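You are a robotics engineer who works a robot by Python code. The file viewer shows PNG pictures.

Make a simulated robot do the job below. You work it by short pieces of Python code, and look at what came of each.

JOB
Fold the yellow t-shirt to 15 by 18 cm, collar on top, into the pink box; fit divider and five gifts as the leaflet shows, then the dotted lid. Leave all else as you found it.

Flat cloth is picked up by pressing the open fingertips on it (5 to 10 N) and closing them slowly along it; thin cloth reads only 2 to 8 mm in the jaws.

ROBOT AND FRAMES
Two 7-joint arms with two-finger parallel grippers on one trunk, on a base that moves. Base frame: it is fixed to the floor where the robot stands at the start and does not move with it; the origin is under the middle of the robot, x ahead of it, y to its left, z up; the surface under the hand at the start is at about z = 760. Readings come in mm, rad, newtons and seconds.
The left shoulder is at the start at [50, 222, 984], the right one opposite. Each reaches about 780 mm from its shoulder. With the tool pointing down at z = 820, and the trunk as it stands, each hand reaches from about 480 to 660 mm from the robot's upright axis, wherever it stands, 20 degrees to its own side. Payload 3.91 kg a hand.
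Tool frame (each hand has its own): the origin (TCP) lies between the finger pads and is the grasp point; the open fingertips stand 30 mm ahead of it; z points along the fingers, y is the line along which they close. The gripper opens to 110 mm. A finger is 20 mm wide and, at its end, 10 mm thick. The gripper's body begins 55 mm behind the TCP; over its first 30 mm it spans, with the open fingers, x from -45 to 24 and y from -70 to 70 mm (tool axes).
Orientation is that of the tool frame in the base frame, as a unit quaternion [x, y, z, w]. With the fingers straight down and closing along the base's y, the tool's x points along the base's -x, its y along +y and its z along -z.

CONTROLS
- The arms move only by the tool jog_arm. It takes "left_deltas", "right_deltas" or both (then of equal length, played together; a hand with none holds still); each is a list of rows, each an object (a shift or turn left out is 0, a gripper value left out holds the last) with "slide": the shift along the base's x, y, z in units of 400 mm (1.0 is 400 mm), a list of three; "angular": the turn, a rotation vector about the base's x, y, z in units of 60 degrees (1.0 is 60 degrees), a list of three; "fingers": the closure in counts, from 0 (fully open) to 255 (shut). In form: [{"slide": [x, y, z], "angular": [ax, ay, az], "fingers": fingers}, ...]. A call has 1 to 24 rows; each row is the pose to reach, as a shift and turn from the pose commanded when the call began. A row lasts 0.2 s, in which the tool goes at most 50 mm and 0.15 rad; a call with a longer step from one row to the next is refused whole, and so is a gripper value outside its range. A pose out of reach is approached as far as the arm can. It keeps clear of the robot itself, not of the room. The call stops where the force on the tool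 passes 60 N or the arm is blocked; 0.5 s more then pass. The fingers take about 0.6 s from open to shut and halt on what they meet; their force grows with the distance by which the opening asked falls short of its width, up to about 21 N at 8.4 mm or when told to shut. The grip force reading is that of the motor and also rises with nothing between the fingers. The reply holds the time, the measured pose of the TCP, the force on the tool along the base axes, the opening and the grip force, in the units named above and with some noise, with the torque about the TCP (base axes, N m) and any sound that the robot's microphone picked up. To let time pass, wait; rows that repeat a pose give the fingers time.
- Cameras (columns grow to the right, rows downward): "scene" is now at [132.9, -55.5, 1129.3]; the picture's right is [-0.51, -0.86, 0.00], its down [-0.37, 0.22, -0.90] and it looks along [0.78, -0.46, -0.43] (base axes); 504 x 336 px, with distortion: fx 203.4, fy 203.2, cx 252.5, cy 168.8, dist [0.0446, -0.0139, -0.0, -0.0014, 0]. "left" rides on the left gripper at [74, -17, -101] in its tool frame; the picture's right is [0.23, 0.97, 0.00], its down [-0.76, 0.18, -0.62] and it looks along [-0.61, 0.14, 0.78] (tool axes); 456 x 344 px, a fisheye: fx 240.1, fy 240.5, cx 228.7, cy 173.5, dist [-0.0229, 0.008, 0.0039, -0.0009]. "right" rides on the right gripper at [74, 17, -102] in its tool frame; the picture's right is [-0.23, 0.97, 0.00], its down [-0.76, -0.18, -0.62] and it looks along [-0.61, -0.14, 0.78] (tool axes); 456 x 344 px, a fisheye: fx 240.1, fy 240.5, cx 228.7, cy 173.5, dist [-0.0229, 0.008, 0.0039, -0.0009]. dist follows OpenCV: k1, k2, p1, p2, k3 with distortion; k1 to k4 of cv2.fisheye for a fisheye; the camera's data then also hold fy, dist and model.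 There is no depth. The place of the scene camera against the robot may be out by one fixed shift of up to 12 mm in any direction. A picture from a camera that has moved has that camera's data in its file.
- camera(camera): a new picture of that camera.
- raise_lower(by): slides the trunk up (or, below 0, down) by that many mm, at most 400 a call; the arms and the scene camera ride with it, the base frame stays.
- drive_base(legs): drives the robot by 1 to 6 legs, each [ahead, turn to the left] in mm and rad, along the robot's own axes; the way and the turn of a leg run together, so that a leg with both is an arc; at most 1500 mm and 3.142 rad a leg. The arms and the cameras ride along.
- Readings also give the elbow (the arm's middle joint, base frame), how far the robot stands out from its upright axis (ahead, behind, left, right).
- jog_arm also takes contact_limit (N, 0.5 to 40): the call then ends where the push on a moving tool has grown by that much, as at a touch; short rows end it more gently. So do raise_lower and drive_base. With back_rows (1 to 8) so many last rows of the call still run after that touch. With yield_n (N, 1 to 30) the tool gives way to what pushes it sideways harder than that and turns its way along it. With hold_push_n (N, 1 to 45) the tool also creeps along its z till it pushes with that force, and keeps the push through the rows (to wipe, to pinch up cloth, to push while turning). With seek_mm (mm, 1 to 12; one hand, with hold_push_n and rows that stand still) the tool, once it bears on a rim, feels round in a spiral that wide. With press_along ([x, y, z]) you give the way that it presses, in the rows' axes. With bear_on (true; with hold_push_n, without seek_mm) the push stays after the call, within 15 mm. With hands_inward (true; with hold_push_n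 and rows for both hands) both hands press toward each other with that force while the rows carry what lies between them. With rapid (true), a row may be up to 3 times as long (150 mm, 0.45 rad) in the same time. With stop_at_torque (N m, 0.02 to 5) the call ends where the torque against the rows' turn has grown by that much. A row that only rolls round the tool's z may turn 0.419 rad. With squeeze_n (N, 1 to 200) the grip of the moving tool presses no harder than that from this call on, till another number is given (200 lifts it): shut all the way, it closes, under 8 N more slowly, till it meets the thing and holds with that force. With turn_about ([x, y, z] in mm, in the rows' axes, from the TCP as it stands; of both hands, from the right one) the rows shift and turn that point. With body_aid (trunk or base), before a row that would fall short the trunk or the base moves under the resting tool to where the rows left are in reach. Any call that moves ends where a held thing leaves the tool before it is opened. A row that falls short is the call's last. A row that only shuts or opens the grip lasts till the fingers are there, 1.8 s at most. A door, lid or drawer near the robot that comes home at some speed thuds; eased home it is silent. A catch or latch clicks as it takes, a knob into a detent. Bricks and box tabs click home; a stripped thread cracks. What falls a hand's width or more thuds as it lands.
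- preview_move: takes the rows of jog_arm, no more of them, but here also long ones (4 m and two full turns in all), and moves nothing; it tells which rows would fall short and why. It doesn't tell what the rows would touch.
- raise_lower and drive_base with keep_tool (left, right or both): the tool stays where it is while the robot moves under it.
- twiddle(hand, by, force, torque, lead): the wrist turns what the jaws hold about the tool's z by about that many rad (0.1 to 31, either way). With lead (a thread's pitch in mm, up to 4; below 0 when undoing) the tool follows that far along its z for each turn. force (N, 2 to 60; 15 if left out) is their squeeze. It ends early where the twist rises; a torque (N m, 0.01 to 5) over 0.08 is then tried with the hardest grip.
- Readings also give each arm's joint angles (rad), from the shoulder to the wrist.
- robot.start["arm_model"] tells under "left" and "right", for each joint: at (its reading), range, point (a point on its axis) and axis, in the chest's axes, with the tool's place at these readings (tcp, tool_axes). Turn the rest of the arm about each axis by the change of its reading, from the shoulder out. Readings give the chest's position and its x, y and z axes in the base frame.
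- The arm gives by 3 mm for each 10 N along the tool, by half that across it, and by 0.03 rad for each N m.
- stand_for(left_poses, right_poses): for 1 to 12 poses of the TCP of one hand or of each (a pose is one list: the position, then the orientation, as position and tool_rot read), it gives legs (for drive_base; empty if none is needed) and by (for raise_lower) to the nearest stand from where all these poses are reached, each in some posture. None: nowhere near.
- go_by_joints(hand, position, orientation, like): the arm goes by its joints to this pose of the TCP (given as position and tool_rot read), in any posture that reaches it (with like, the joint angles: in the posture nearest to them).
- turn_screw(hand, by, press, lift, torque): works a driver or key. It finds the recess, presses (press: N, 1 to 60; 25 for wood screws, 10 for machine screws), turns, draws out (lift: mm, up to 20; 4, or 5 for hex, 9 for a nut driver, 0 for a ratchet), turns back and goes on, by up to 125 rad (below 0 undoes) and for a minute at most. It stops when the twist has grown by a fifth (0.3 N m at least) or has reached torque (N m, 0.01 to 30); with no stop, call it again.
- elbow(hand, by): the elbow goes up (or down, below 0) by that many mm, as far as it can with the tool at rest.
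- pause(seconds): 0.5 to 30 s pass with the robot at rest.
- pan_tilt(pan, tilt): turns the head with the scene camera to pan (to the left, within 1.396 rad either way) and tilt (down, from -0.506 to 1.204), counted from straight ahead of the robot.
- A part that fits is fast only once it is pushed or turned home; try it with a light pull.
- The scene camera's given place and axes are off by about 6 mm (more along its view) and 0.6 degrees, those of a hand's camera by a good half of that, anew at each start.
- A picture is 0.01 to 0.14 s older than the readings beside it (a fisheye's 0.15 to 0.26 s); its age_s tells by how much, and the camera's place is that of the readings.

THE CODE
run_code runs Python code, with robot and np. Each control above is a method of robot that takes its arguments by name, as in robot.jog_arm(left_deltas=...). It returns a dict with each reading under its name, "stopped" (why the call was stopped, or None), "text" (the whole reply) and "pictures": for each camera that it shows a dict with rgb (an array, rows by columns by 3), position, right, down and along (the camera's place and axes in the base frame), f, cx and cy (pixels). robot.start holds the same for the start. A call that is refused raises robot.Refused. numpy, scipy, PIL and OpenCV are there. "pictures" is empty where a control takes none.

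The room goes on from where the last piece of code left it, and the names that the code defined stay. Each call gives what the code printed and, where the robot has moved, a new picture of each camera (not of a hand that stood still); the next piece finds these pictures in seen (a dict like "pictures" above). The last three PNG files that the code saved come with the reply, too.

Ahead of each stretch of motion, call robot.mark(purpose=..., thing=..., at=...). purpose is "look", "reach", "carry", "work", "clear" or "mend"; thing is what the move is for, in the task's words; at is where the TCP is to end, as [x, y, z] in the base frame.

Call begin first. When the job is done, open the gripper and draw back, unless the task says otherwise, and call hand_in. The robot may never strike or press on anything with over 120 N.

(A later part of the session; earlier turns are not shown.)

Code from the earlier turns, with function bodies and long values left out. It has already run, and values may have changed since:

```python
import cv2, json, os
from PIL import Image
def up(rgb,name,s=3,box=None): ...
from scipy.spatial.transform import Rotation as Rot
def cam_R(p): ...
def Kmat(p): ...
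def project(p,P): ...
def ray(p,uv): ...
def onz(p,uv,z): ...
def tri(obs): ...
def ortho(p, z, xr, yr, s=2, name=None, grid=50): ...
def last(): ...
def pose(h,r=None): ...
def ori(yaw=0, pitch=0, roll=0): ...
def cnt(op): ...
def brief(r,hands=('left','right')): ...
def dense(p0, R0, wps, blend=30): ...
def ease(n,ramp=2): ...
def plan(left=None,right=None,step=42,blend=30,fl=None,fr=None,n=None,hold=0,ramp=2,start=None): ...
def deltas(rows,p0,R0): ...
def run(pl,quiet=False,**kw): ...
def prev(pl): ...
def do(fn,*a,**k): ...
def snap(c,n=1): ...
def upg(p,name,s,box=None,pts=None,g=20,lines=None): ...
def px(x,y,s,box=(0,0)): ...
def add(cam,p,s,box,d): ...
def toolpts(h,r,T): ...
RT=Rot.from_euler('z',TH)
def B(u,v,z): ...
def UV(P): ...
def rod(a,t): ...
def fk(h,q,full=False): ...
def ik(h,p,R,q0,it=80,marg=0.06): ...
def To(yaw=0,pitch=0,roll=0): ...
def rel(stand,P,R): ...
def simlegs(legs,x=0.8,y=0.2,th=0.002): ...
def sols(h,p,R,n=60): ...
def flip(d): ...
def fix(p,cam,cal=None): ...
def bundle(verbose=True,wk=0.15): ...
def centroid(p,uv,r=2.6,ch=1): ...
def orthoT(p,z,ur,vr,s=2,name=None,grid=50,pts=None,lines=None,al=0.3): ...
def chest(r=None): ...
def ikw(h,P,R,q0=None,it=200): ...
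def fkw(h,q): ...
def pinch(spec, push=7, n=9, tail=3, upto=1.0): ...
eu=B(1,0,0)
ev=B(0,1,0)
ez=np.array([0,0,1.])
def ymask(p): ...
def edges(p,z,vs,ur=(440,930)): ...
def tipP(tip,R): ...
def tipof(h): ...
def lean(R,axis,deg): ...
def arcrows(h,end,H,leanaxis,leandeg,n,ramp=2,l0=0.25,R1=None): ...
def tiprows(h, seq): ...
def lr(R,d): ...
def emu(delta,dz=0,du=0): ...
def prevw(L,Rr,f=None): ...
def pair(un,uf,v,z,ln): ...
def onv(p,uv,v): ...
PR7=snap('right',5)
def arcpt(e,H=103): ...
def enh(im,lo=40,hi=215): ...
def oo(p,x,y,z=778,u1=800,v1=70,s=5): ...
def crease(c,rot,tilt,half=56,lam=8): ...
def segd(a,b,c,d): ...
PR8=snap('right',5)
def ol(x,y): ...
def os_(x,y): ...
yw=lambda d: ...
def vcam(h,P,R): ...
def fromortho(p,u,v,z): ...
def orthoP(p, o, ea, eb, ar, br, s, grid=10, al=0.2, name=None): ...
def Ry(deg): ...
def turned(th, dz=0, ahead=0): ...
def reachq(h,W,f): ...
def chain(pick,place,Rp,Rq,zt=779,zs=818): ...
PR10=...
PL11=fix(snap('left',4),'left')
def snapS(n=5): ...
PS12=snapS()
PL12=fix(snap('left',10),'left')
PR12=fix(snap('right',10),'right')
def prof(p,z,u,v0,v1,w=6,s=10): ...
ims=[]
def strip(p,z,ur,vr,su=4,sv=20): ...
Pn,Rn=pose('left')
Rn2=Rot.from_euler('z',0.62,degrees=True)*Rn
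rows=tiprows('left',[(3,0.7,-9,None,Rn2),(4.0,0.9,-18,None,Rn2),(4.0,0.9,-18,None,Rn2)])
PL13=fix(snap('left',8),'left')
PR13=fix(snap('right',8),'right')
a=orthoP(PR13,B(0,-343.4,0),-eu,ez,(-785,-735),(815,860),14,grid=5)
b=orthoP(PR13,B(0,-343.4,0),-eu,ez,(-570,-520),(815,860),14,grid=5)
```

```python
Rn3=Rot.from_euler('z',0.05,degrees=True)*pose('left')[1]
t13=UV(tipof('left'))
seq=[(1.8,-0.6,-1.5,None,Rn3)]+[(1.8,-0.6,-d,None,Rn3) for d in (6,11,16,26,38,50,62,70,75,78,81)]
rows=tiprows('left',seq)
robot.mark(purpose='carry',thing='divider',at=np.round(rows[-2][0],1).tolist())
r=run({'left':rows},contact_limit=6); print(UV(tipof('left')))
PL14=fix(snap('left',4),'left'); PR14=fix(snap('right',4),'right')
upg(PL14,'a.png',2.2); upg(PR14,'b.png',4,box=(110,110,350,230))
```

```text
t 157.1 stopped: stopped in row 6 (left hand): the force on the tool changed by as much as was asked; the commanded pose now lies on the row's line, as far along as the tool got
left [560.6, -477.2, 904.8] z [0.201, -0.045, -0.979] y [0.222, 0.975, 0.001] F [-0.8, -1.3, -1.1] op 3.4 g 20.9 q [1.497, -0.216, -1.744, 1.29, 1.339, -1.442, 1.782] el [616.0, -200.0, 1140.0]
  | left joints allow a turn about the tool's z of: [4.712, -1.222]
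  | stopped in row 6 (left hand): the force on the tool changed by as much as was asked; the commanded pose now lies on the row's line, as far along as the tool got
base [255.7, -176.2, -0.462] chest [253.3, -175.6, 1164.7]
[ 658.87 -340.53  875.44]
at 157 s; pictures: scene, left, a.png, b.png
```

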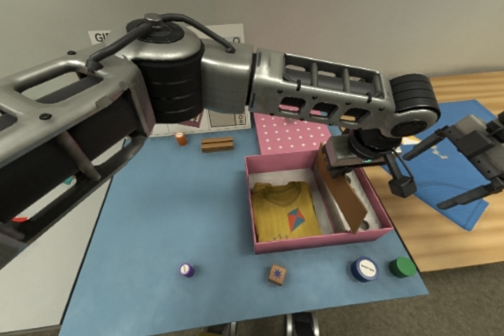

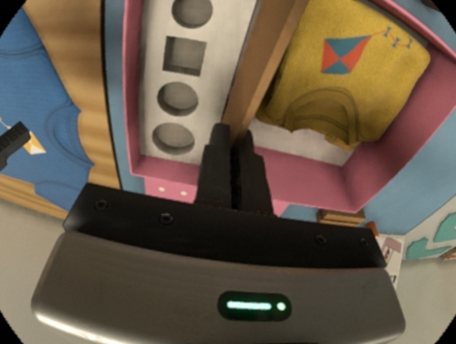

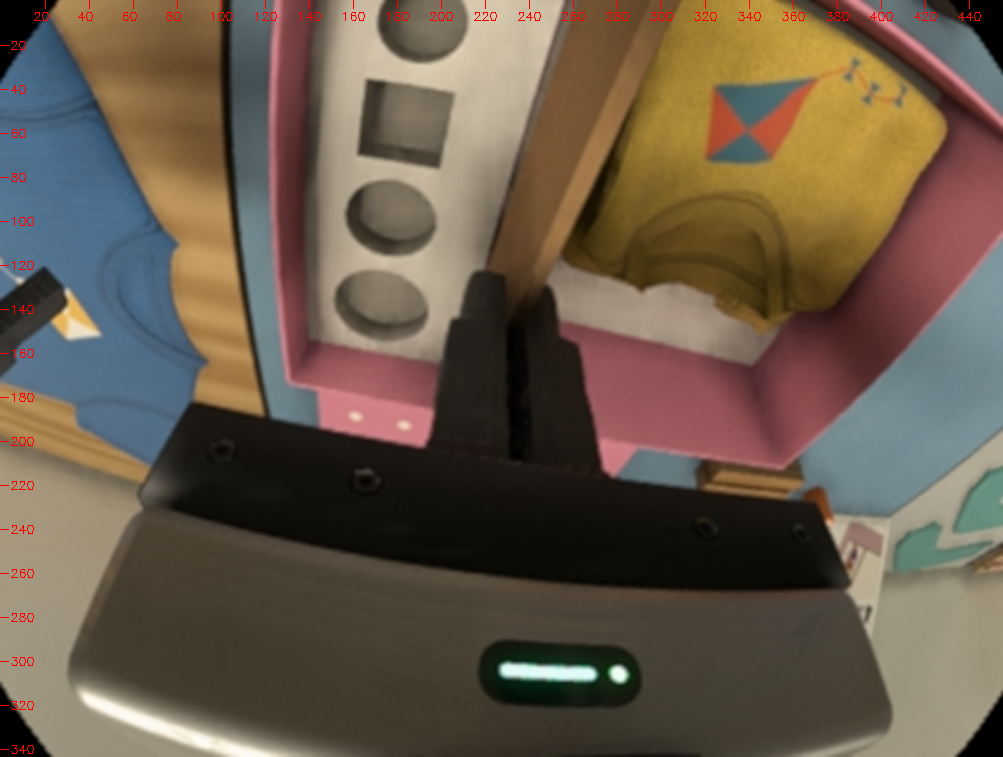

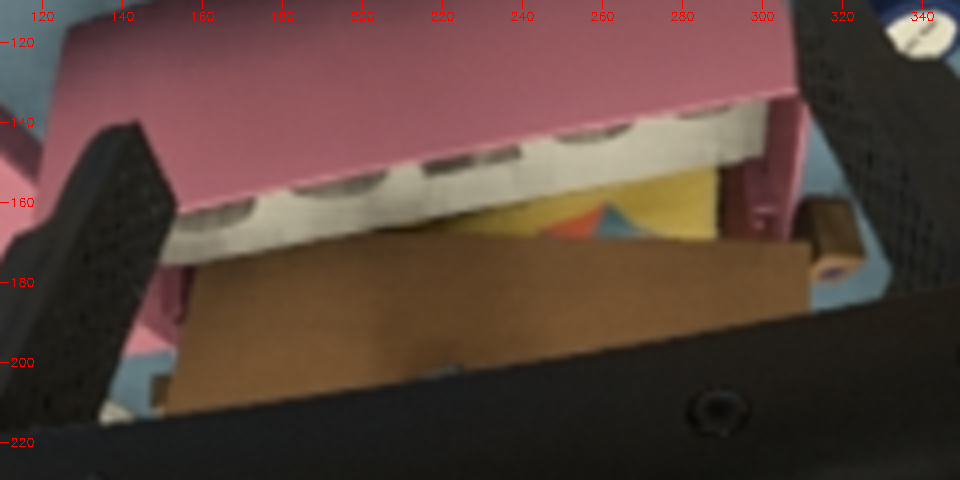

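```python
PR14=fix(snap('right',10),'right'); PL14=fix(snap('left',6),'left'); PS14=snapS(8)
def gam(im,g=0.65): return (255*(im/255.)**g).astype(np.uint8)
a=gam(orthoP(PR14,B(0,-343.4,0),-eu,ez,(-790,-515),(795,880),5.5))
b=gam(orthoP(PS14,B(0,-339,0),-eu,ez,(-790,-515),(780,920),5.5))
Image.fromarray(np.vstack([a,b])).save('a.png')
Image.fromarray(np.hstack([gam(upg(p,None,12,box=(280,135,325,190),g=5)) for p in (PR10,PR13,PR14)])).save('b.png')
Image.fromarray(np.hstack([gam(upg(p,None,12,box=(135,165,180,220),g=5)) for p in (PR10,PR13,PR14)])).save('c.png')
```

```text
at 157 s; pictures: a.png, b.png, c.png
```

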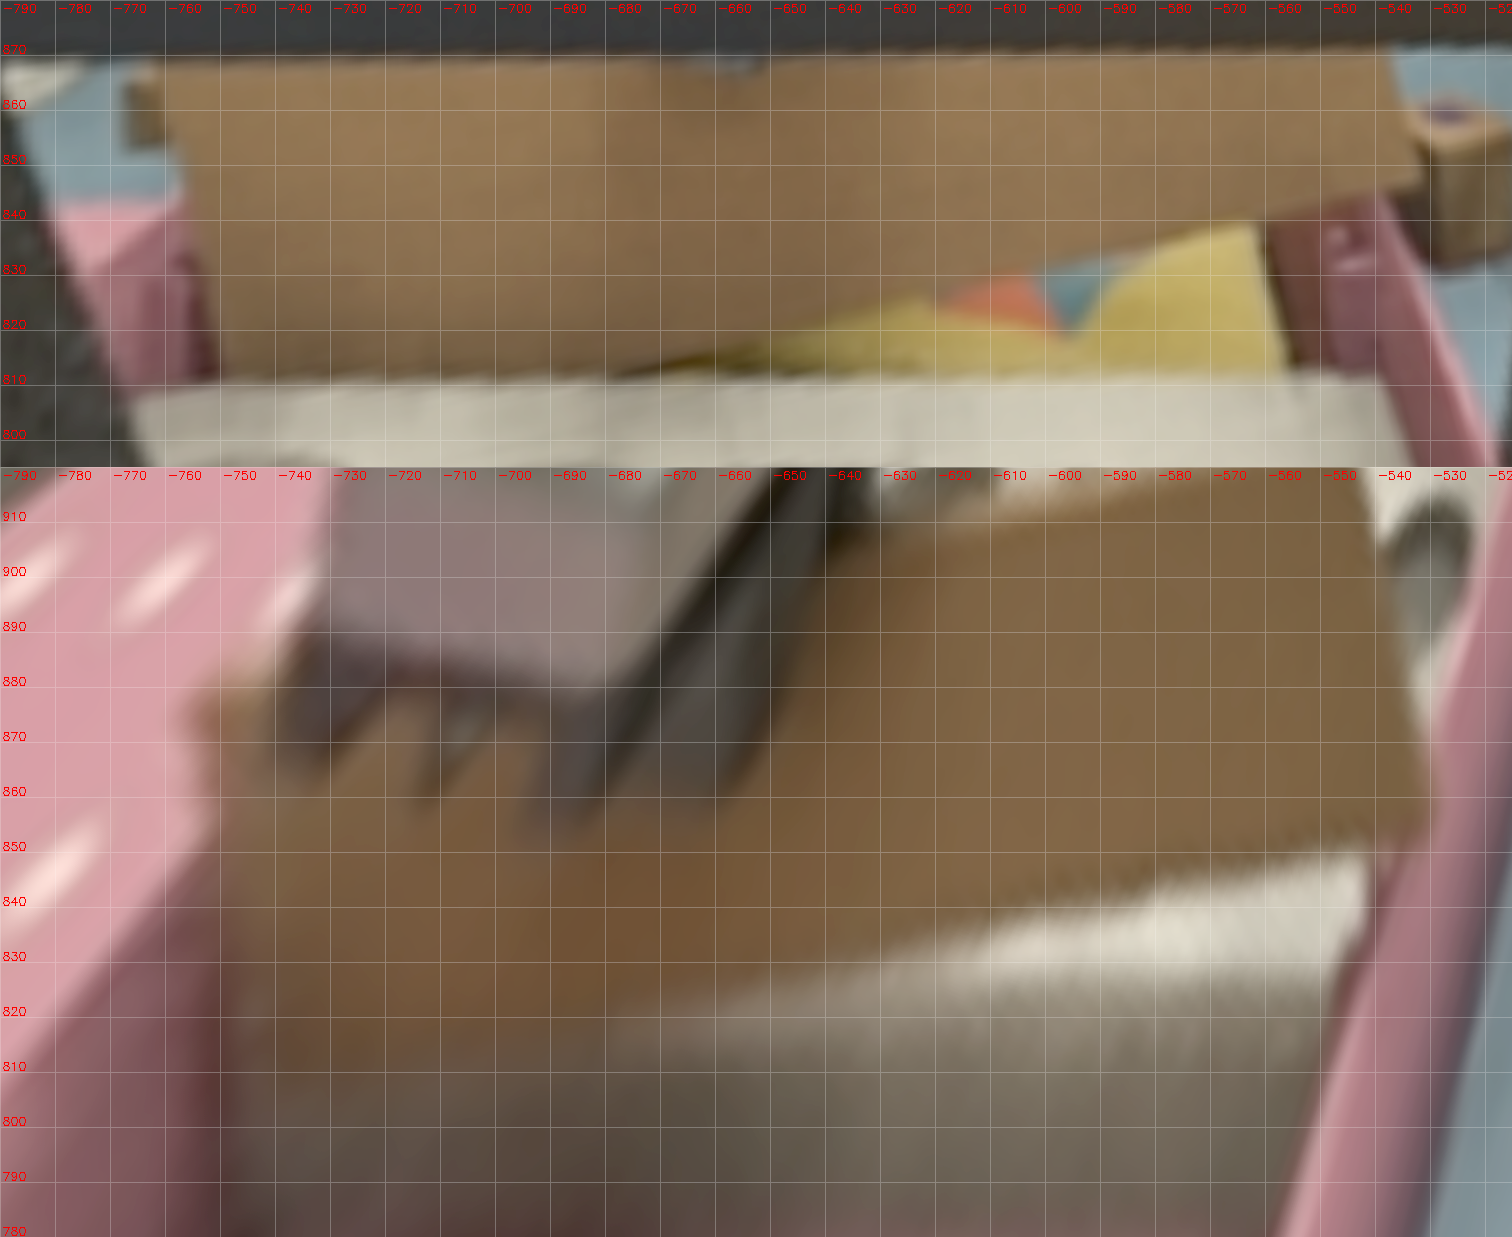

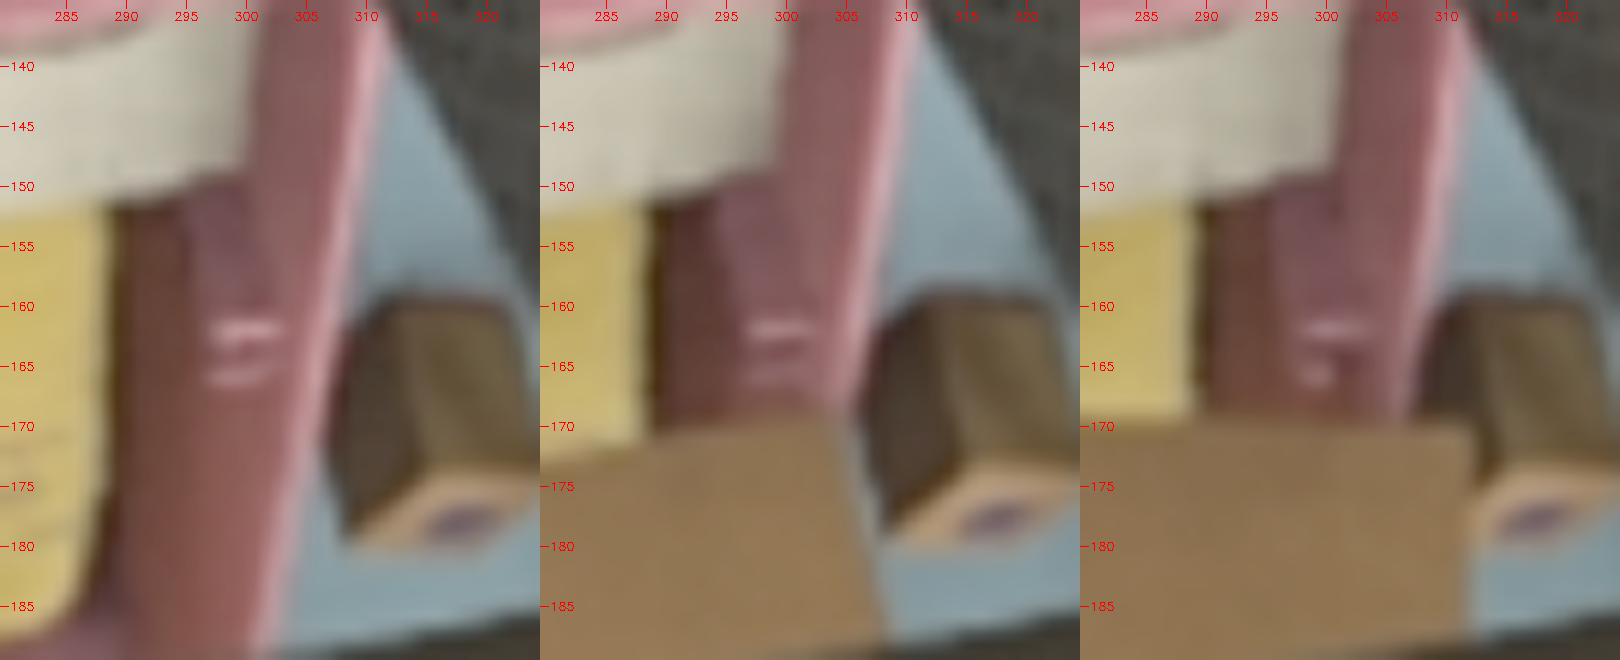

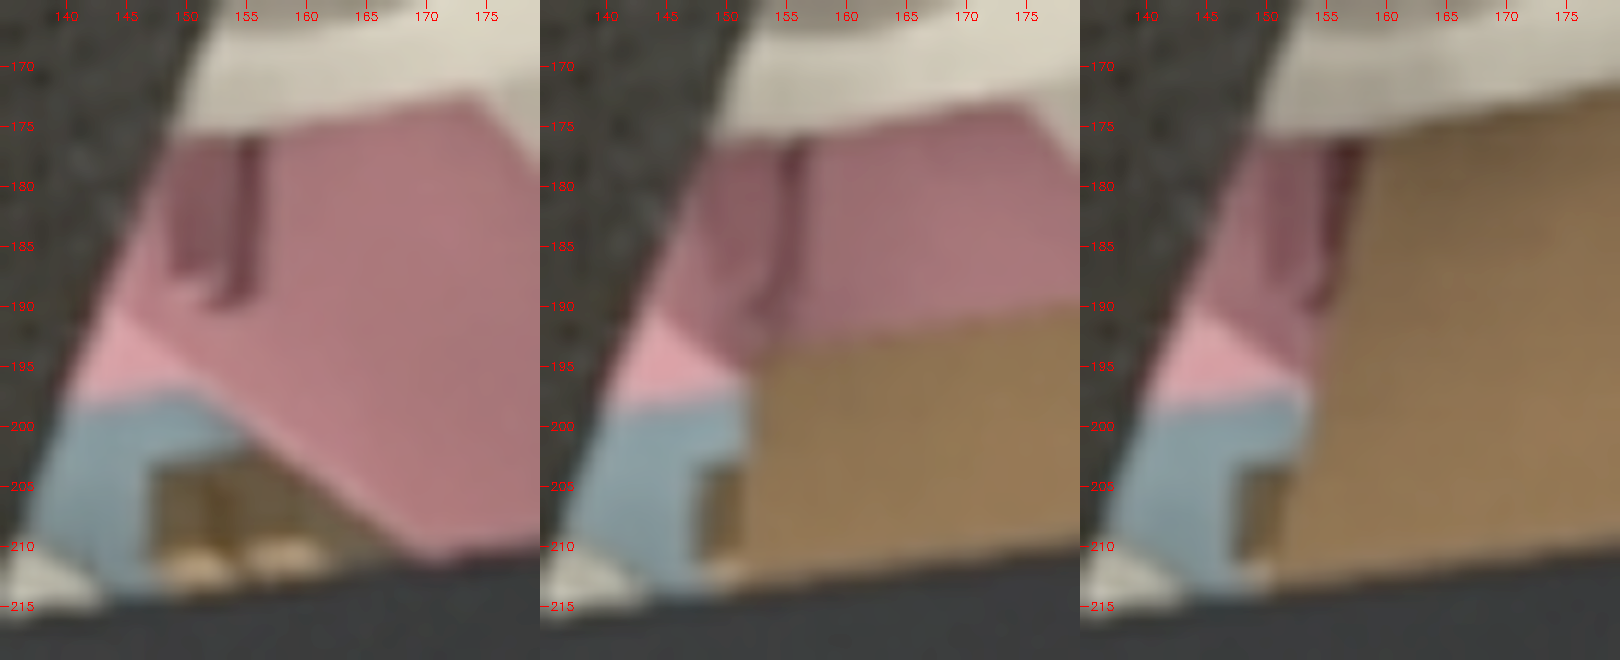

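```python
P14,R14=pose('left'); C=B(535.5,-340.5,842)   # near lower corner, in the left hand's reckoning
def about(C,ang,sh):
    D=Rot.from_rotvec(-ev*np.radians(ang)); return C+D.apply(P14-C)+B(*sh),D*R14
print(UV(about(C,12.3,(0,0,0))[1].apply([0,0,1])))
rows=[about(C,a,s)+(None,) for a,s in [(1.5,(0,0,3)),(5.5,(0.5,0,5.5)),(9.5,(3,0,6)),(12.3,(8,0,6)),(12.3,(10.5,0,5.5)),(12.3,(10.5,0,5.5))]]
pv=prev({'left':rows+[about(C,12.3,(10.5,0,-84))+(None,)]})
if 'every row' in pv['text']:
    robot.mark(purpose='mend',thing='divider',at=np.round(rows[-1][0],1).tolist())
    r=run({'left':rows}); print(UV(tipof('left')))
    PR15=fix(snap('right',10),'right'); PL15=fix(snap('left',8),'left')
    a=gam(orthoP(PR15,B(0,-343.4,0),-eu,ez,(-790,-515),(805,875),5.2))
    b=gam(orthoP(PR15,B(0,-343.4,0),-eu,ez,(-785,-735),(815,865),14.3,grid=5))
    c=gam(orthoP(PR15,B(0,-343.4,0),-eu,ez,(-570,-520),(815,865),14.3,grid=5))
    bc=np.hstack([b,c]); w=min(a.shape[1],bc.shape[1])
    Image.fromarray(np.vstack([a[:,:w],bc[:,:w]])).save('a.png')
    Image.fromarray(np.hstack([strip(PL15,z,(540,780),(-352,-330)) for z in (812.5,847,919)])).save('b.png')
```

```text
[ 0.41  0.   -0.91]
7 rows; every row is in reach
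t 158.3 stopped: None
left [553.6, -476.5, 933.2] z [0.399, -0.088, -0.913] y [0.221, 0.975, 0.003] F [-0.9, 0.6, -0.8] op 3.4 g 21.1 q [1.587, -0.255, -1.778, 1.412, 1.223, -1.513, 1.951] el [609.0, -209.0, 1165.1]
  | left joints allow a turn about the tool's z of: [4.887, -1.571]
base [255.7, -176.3, -0.462] chest [253.4, -175.6, 1164.7]
[ 657.98 -341.36  905.82]
at 158 s; pictures: scene, left, a.png, b.png
```

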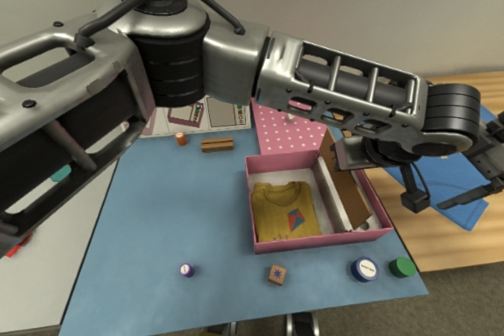

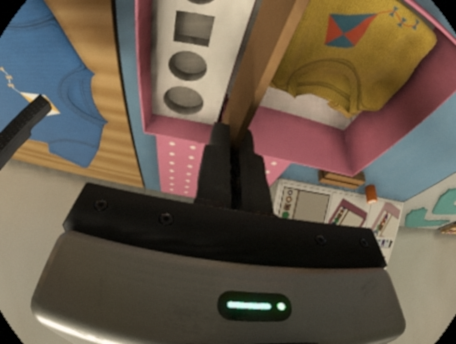

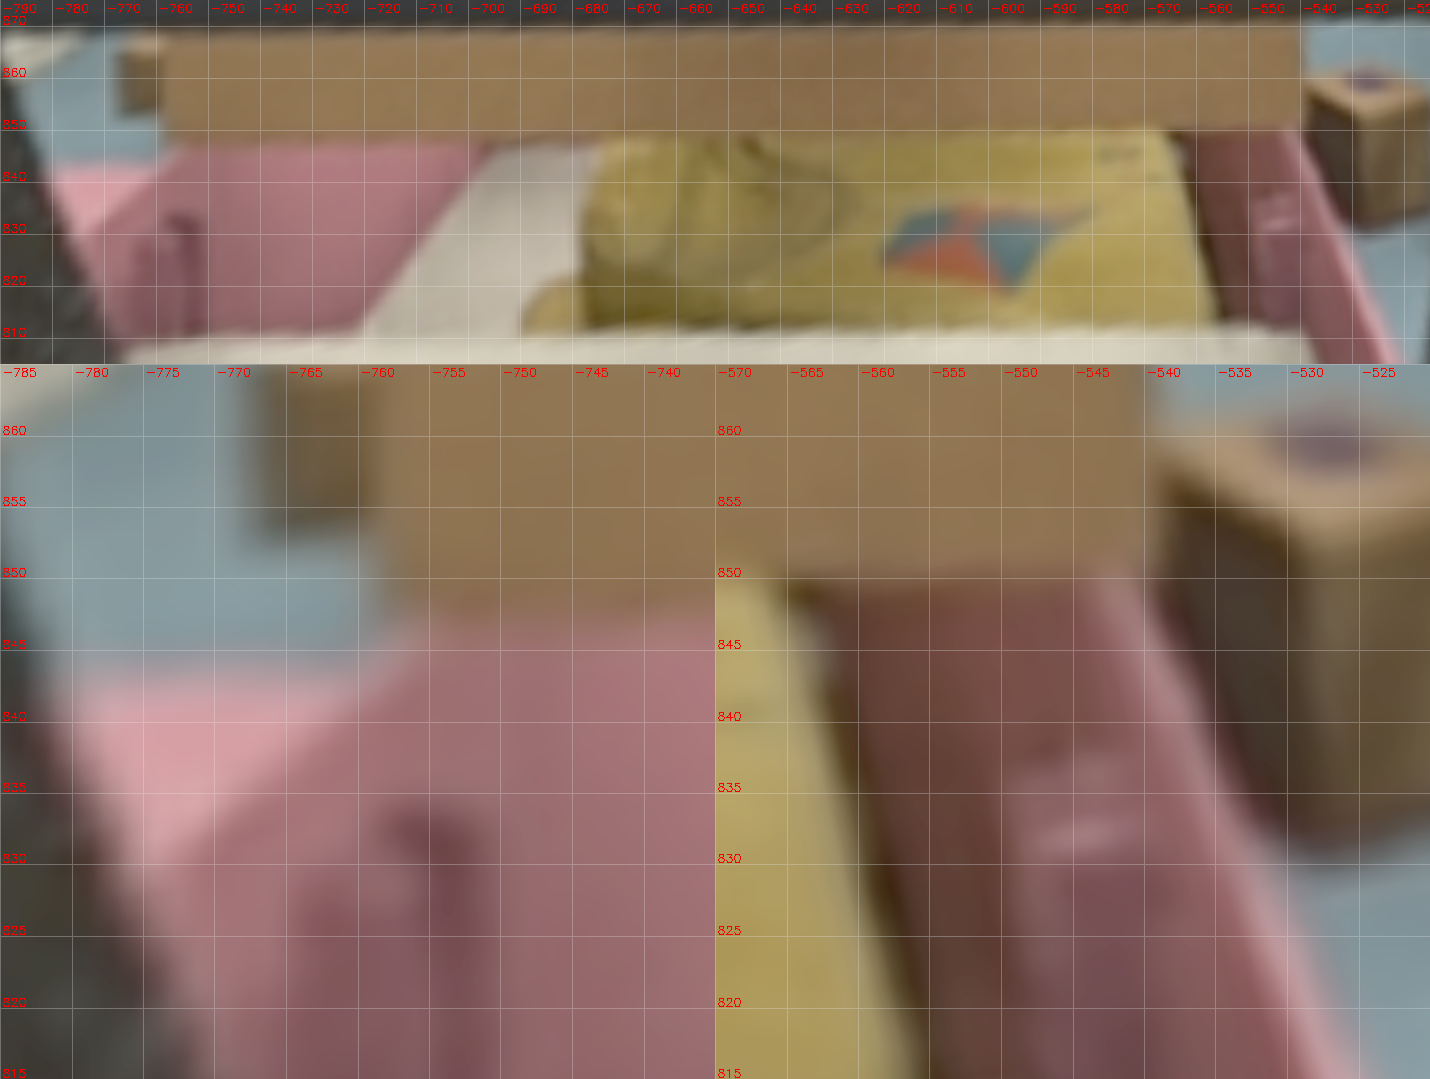

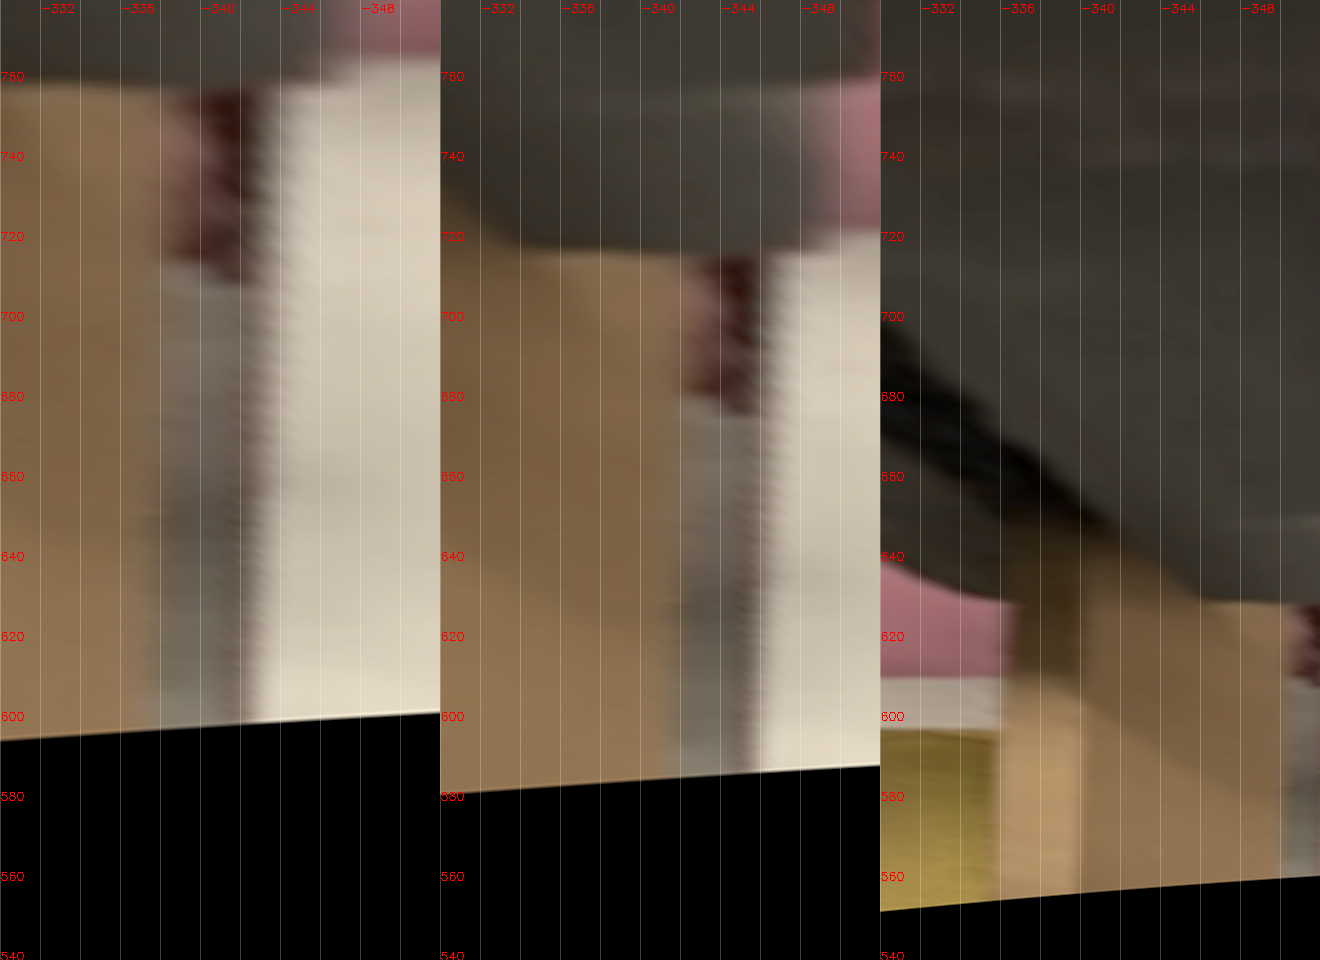

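```python
rows=tiprows('left',[(3.4,0.4,0,None),(3.4,0.4,-3,None),(3.4,0.4,-8,None),(3.4,0.4,-12,None)])
robot.mark(purpose='carry',thing='divider',at=np.round(rows[-1][0],1).tolist())
r=run({'left':rows}); print(UV(tipof('left')))
def divlook():
    pR=fix(snap('right',10),'right'); pL=fix(snap('left',8),'left')
    a=gam(orthoP(pR,B(0,-343.4,0),-eu,ez,(-790,-515),(805,875),5.2))
    b=gam(orthoP(pR,B(0,-343.4,0),-eu,ez,(-785,-735),(810,860),14.3,grid=5))
    c=gam(orthoP(pR,B(0,-343.4,0),-eu,ez,(-570,-520),(810,860),14.3,grid=5))
    bc=np.hstack([b,c]); w=min(a.shape[1],bc.shape[1])
    Image.fromarray(np.vstack([a[:,:w],bc[:,:w]])).save('a.png')
    zb=UV(tipof('left'))[2]-58.8
    Image.fromarray(np.hstack([strip(pL,z,(540,780),(-352,-330)) for z in (812.5,zb,zb+72)])).save('b.png')
    return pR,pL
PR16,PL16=divlook()
```

```text
t 159.4 stopped: None
left [556.4, -477.1, 923.5] z [0.414, -0.094, -0.906] y [0.222, 0.975, 0.001] F [-1.6, 0.6, 5.6] op 3.4 g 20.6 q [1.569, -0.26, -1.803, 1.403, 1.194, -1.499, 1.962] el [608.0, -210.0, 1160.0]
  | left joints allow a turn about the tool's z of: [4.887, -1.571]
base [255.7, -176.2, -0.462] chest [252.8, -175.3, 1164.8]
[ 661.3  -341.39  896.33]
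at 159 s; pictures: scene, left, a.png, b.png
```

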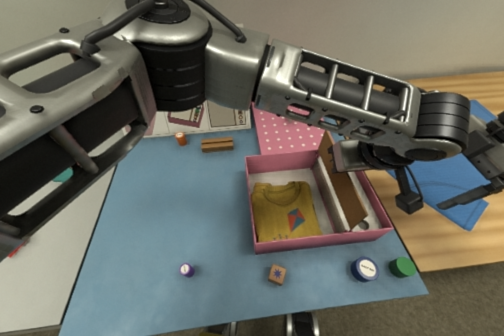

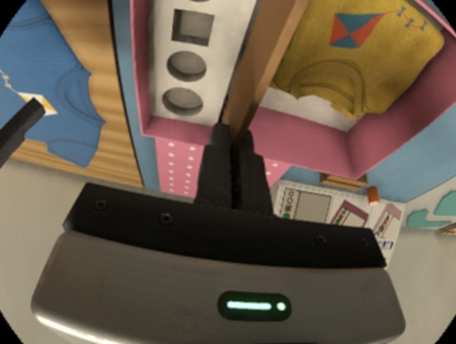

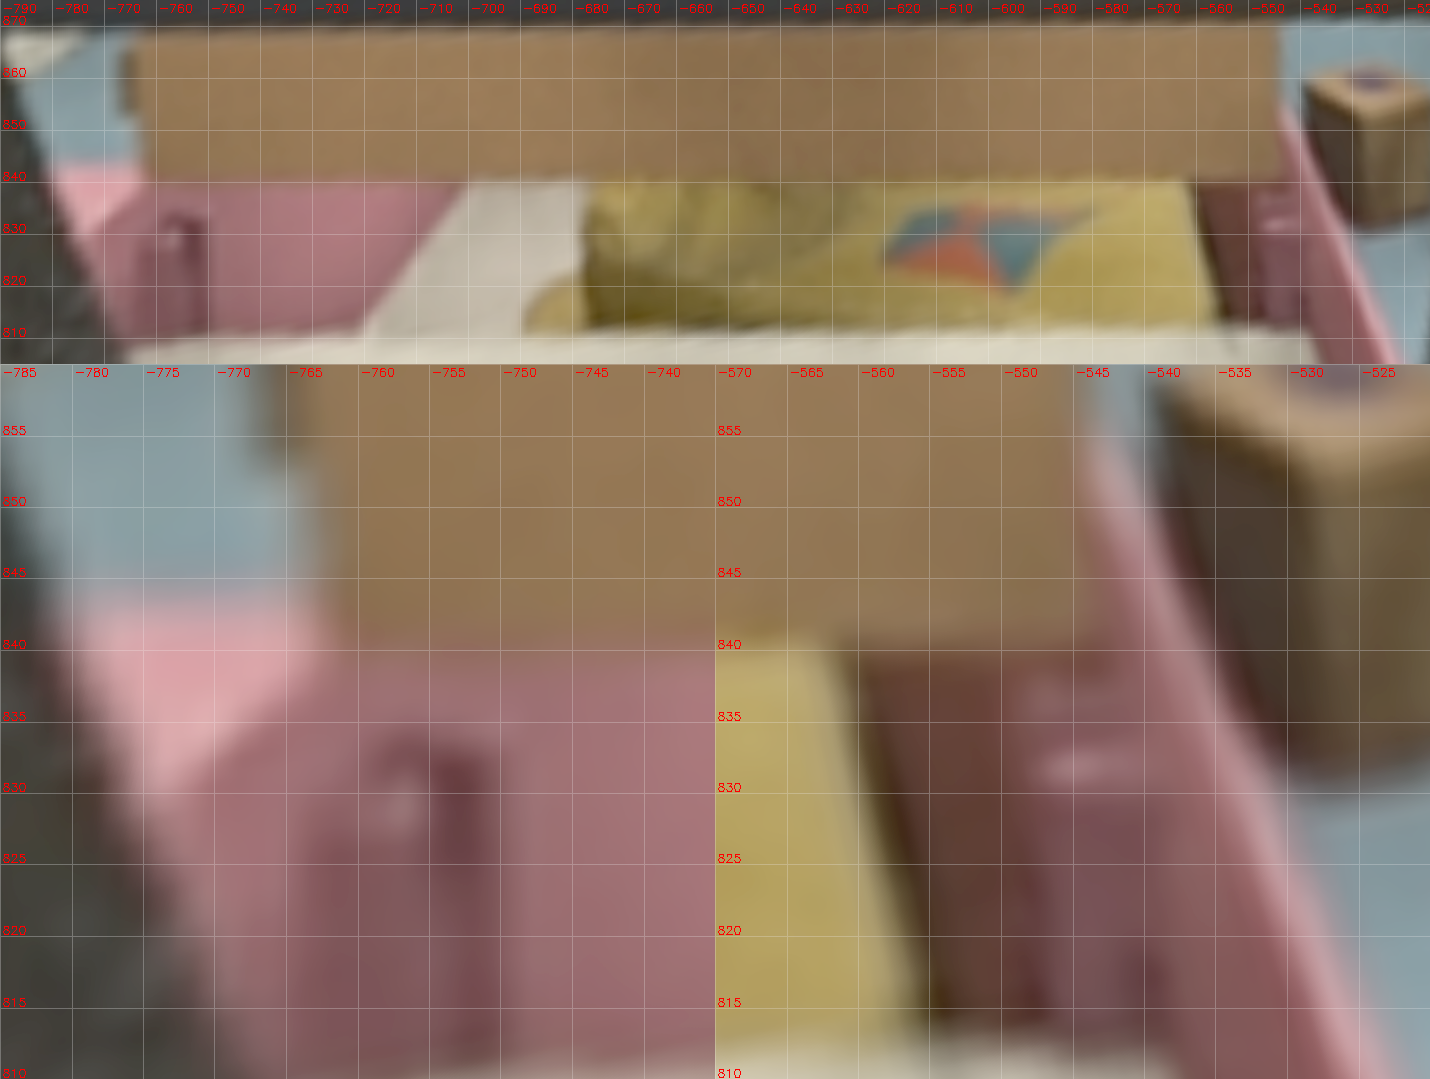

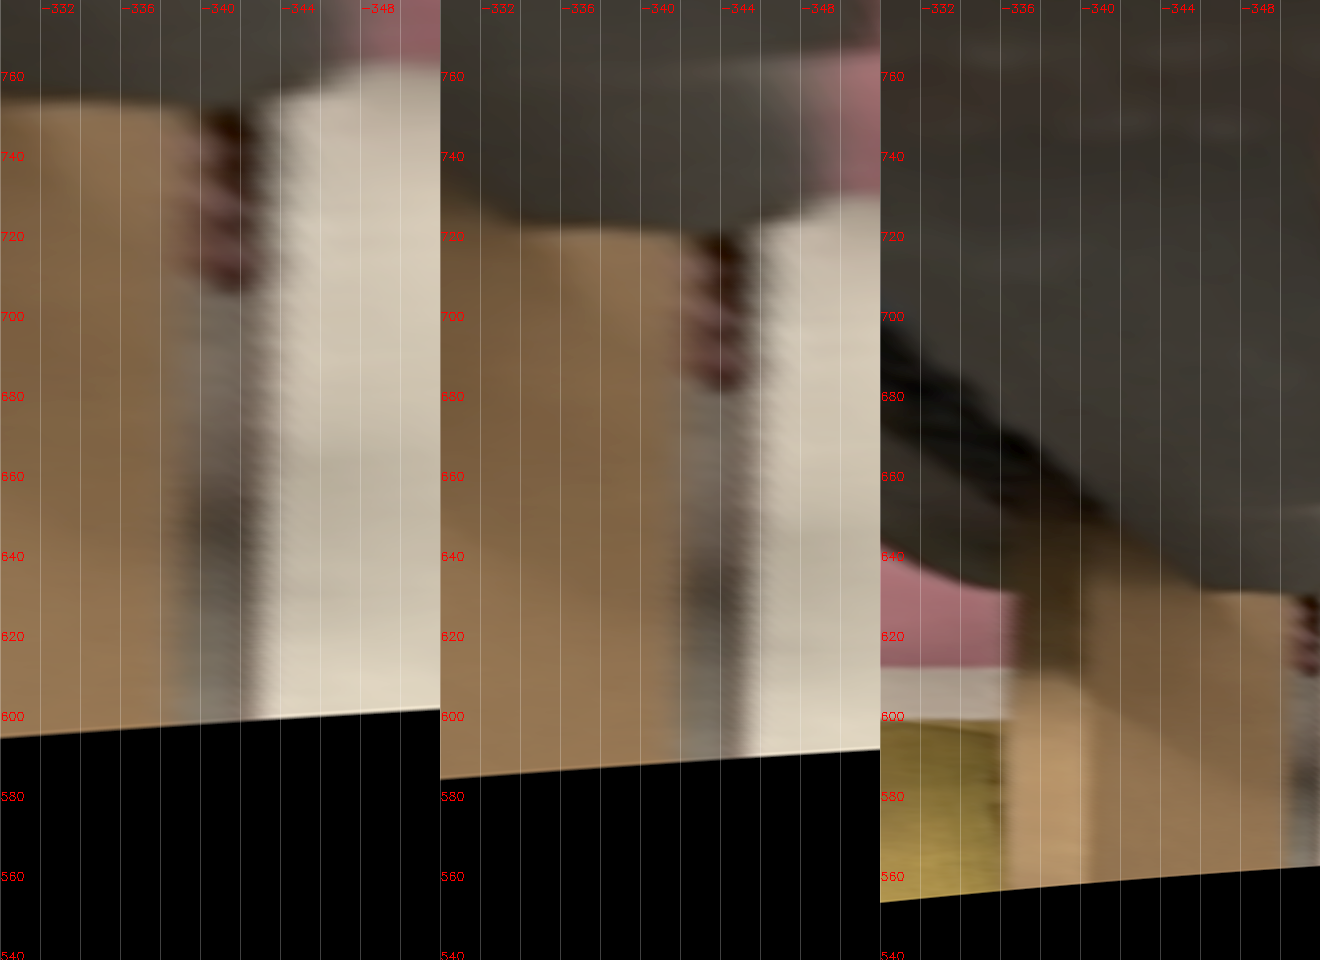

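```python
P14,R14=pose('left'); t16=UV(tipof('left')); C=B(t16[0]-112,t16[1],t16[2]-58.8)
rows=[about(C,a,s)+(None,) for a,s in [(1.6,(0,0,0)),(1.7,(-1.0,0,0)),(1.7,(-1.7,0,0)),(0.8,(-1.7,0,0)),(0,(-1.6,0,0)),(0,(-1.5,0,-1))]]
robot.mark(purpose='mend',thing='divider',at=np.round(rows[-1][0],1).tolist())
r=run({'left':rows}); print(UV(tipof('left')))
PR17,PL17=divlook()
```

```text
t 160.7 stopped: None
left [555.0, -476.1, 922.9] z [0.412, -0.094, -0.906] y [0.224, 0.975, 0.001] F [-2.4, -0.1, 2.8] op 3.4 g 21.1 q [1.566, -0.258, -1.801, 1.41, 1.19, -1.501, 1.963] el [608.0, -209.0, 1159.0]
  | left joints allow a turn about the tool's z of: [4.887, -1.571]
base [255.7, -176.2, -0.462] chest [252.9, -175.3, 1164.8]
[ 659.66 -340.74  895.71]
at 161 s; pictures: scene, a.png, b.png
```

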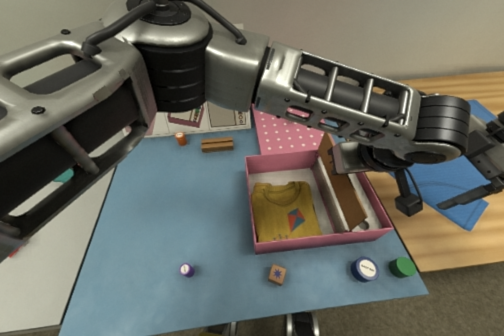

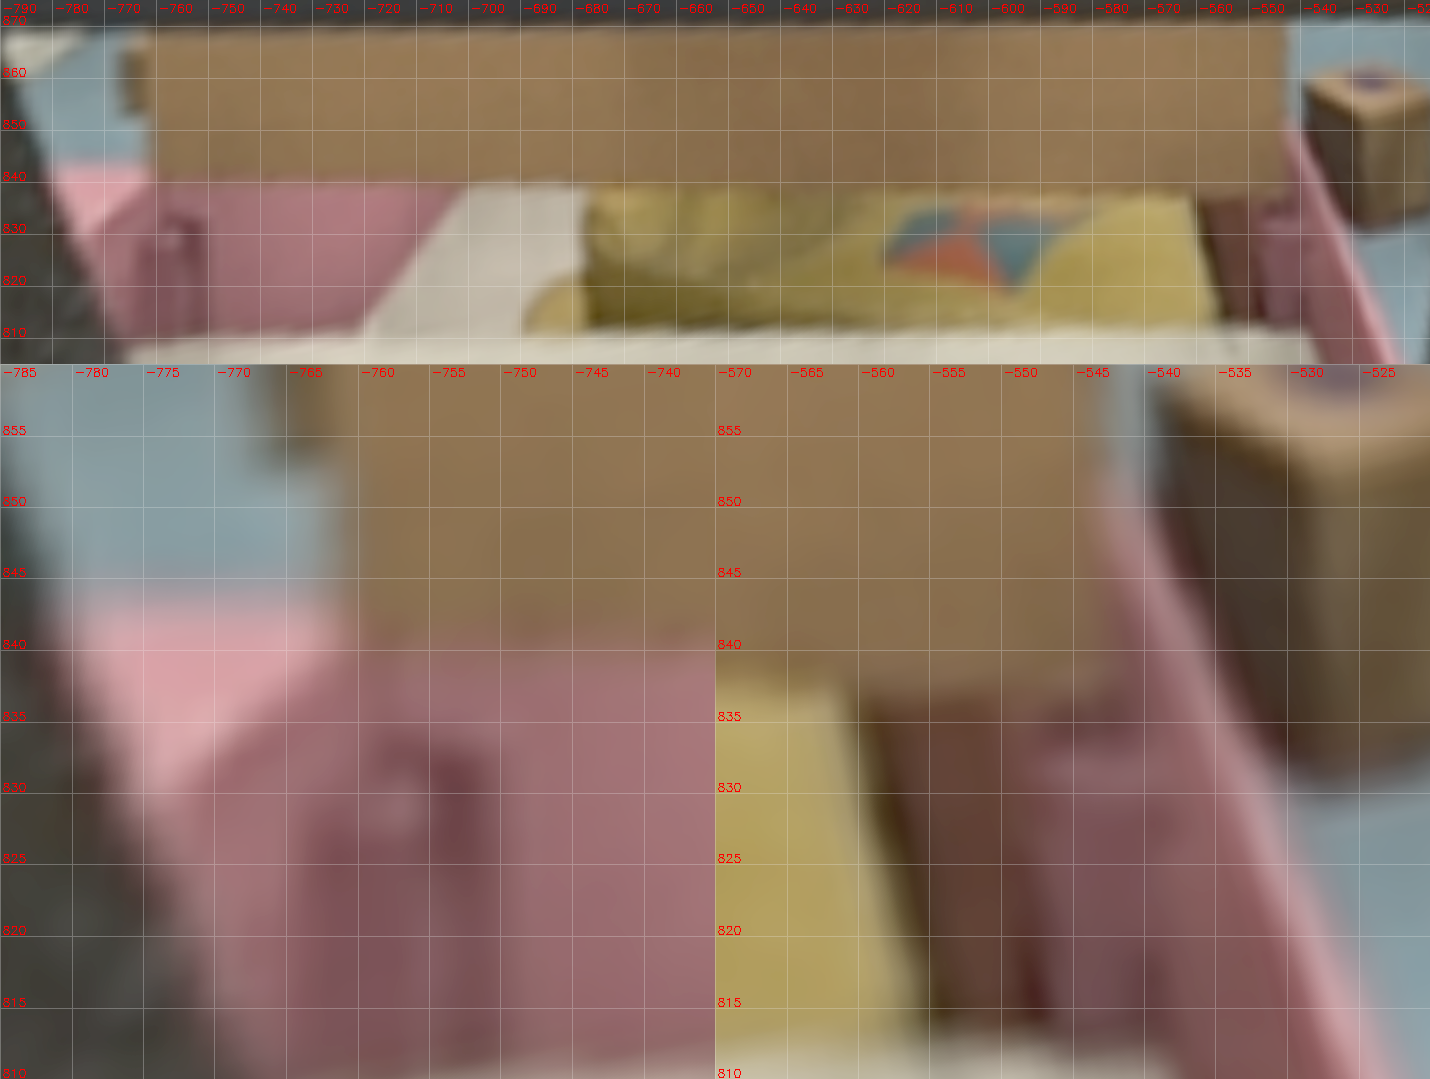

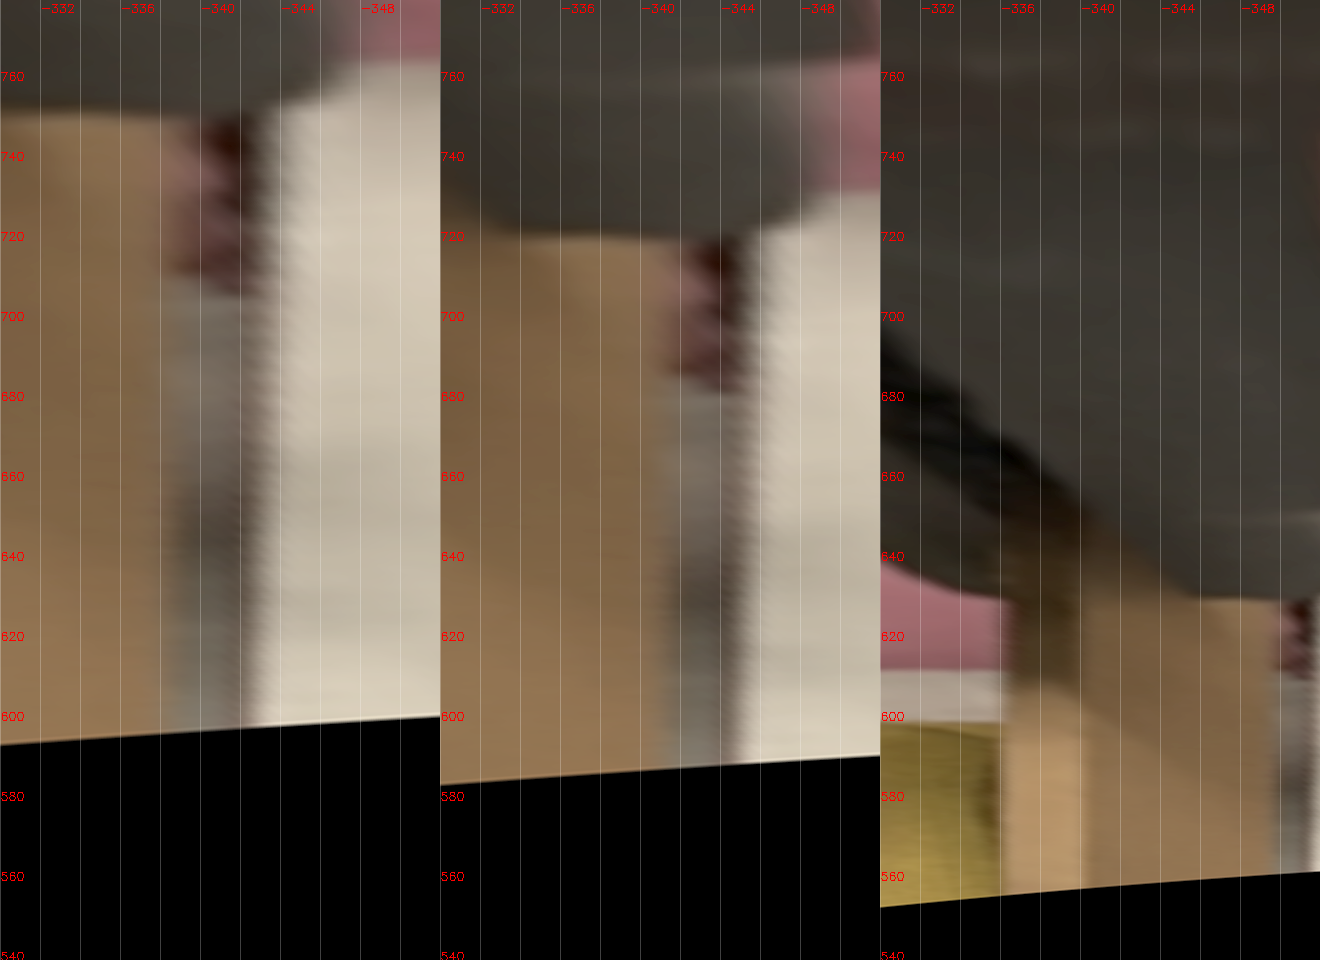

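```python
P14,R14=pose('left'); t17=UV(tipof('left')); C=B(t17[0]-112,t17[1],t17[2]-58.8)
rows=[about(C,a,s)+(None,) for a,s in [(1.4,(-0.3,0,0)),(1.5,(-1.6,0,0)),(1.4,(-2.4,0,0)),(0.4,(-2.4,0,0)),(-0.6,(-2.3,0,0.5)),(-0.9,(-2.2,0,0.5))]]
robot.mark(purpose='mend',thing='divider',at=np.round(rows[-1][0],1).tolist())
r=run({'left':rows}); print(UV(tipof('left')))
PR18,PL18=divlook()
```

```text
t 162.2 stopped: None
left [554.9, -476.3, 919.4] z [0.39, -0.085, -0.917] y [0.222, 0.975, 0.004] F [-0.7, 0.2, 0.6] op 3.4 g 21.0 q [1.553, -0.255, -1.792, 1.398, 1.203, -1.497, 1.944] el [609.0, -209.0, 1155.0]
  | left joints allow a turn about the tool's z of: [4.887, -1.571]
base [255.7, -176.3, -0.462] chest [253.3, -175.6, 1164.7]
[ 658.92 -340.86  891.9 ]
at 162 s; pictures: scene, left, a.png, b.png
```

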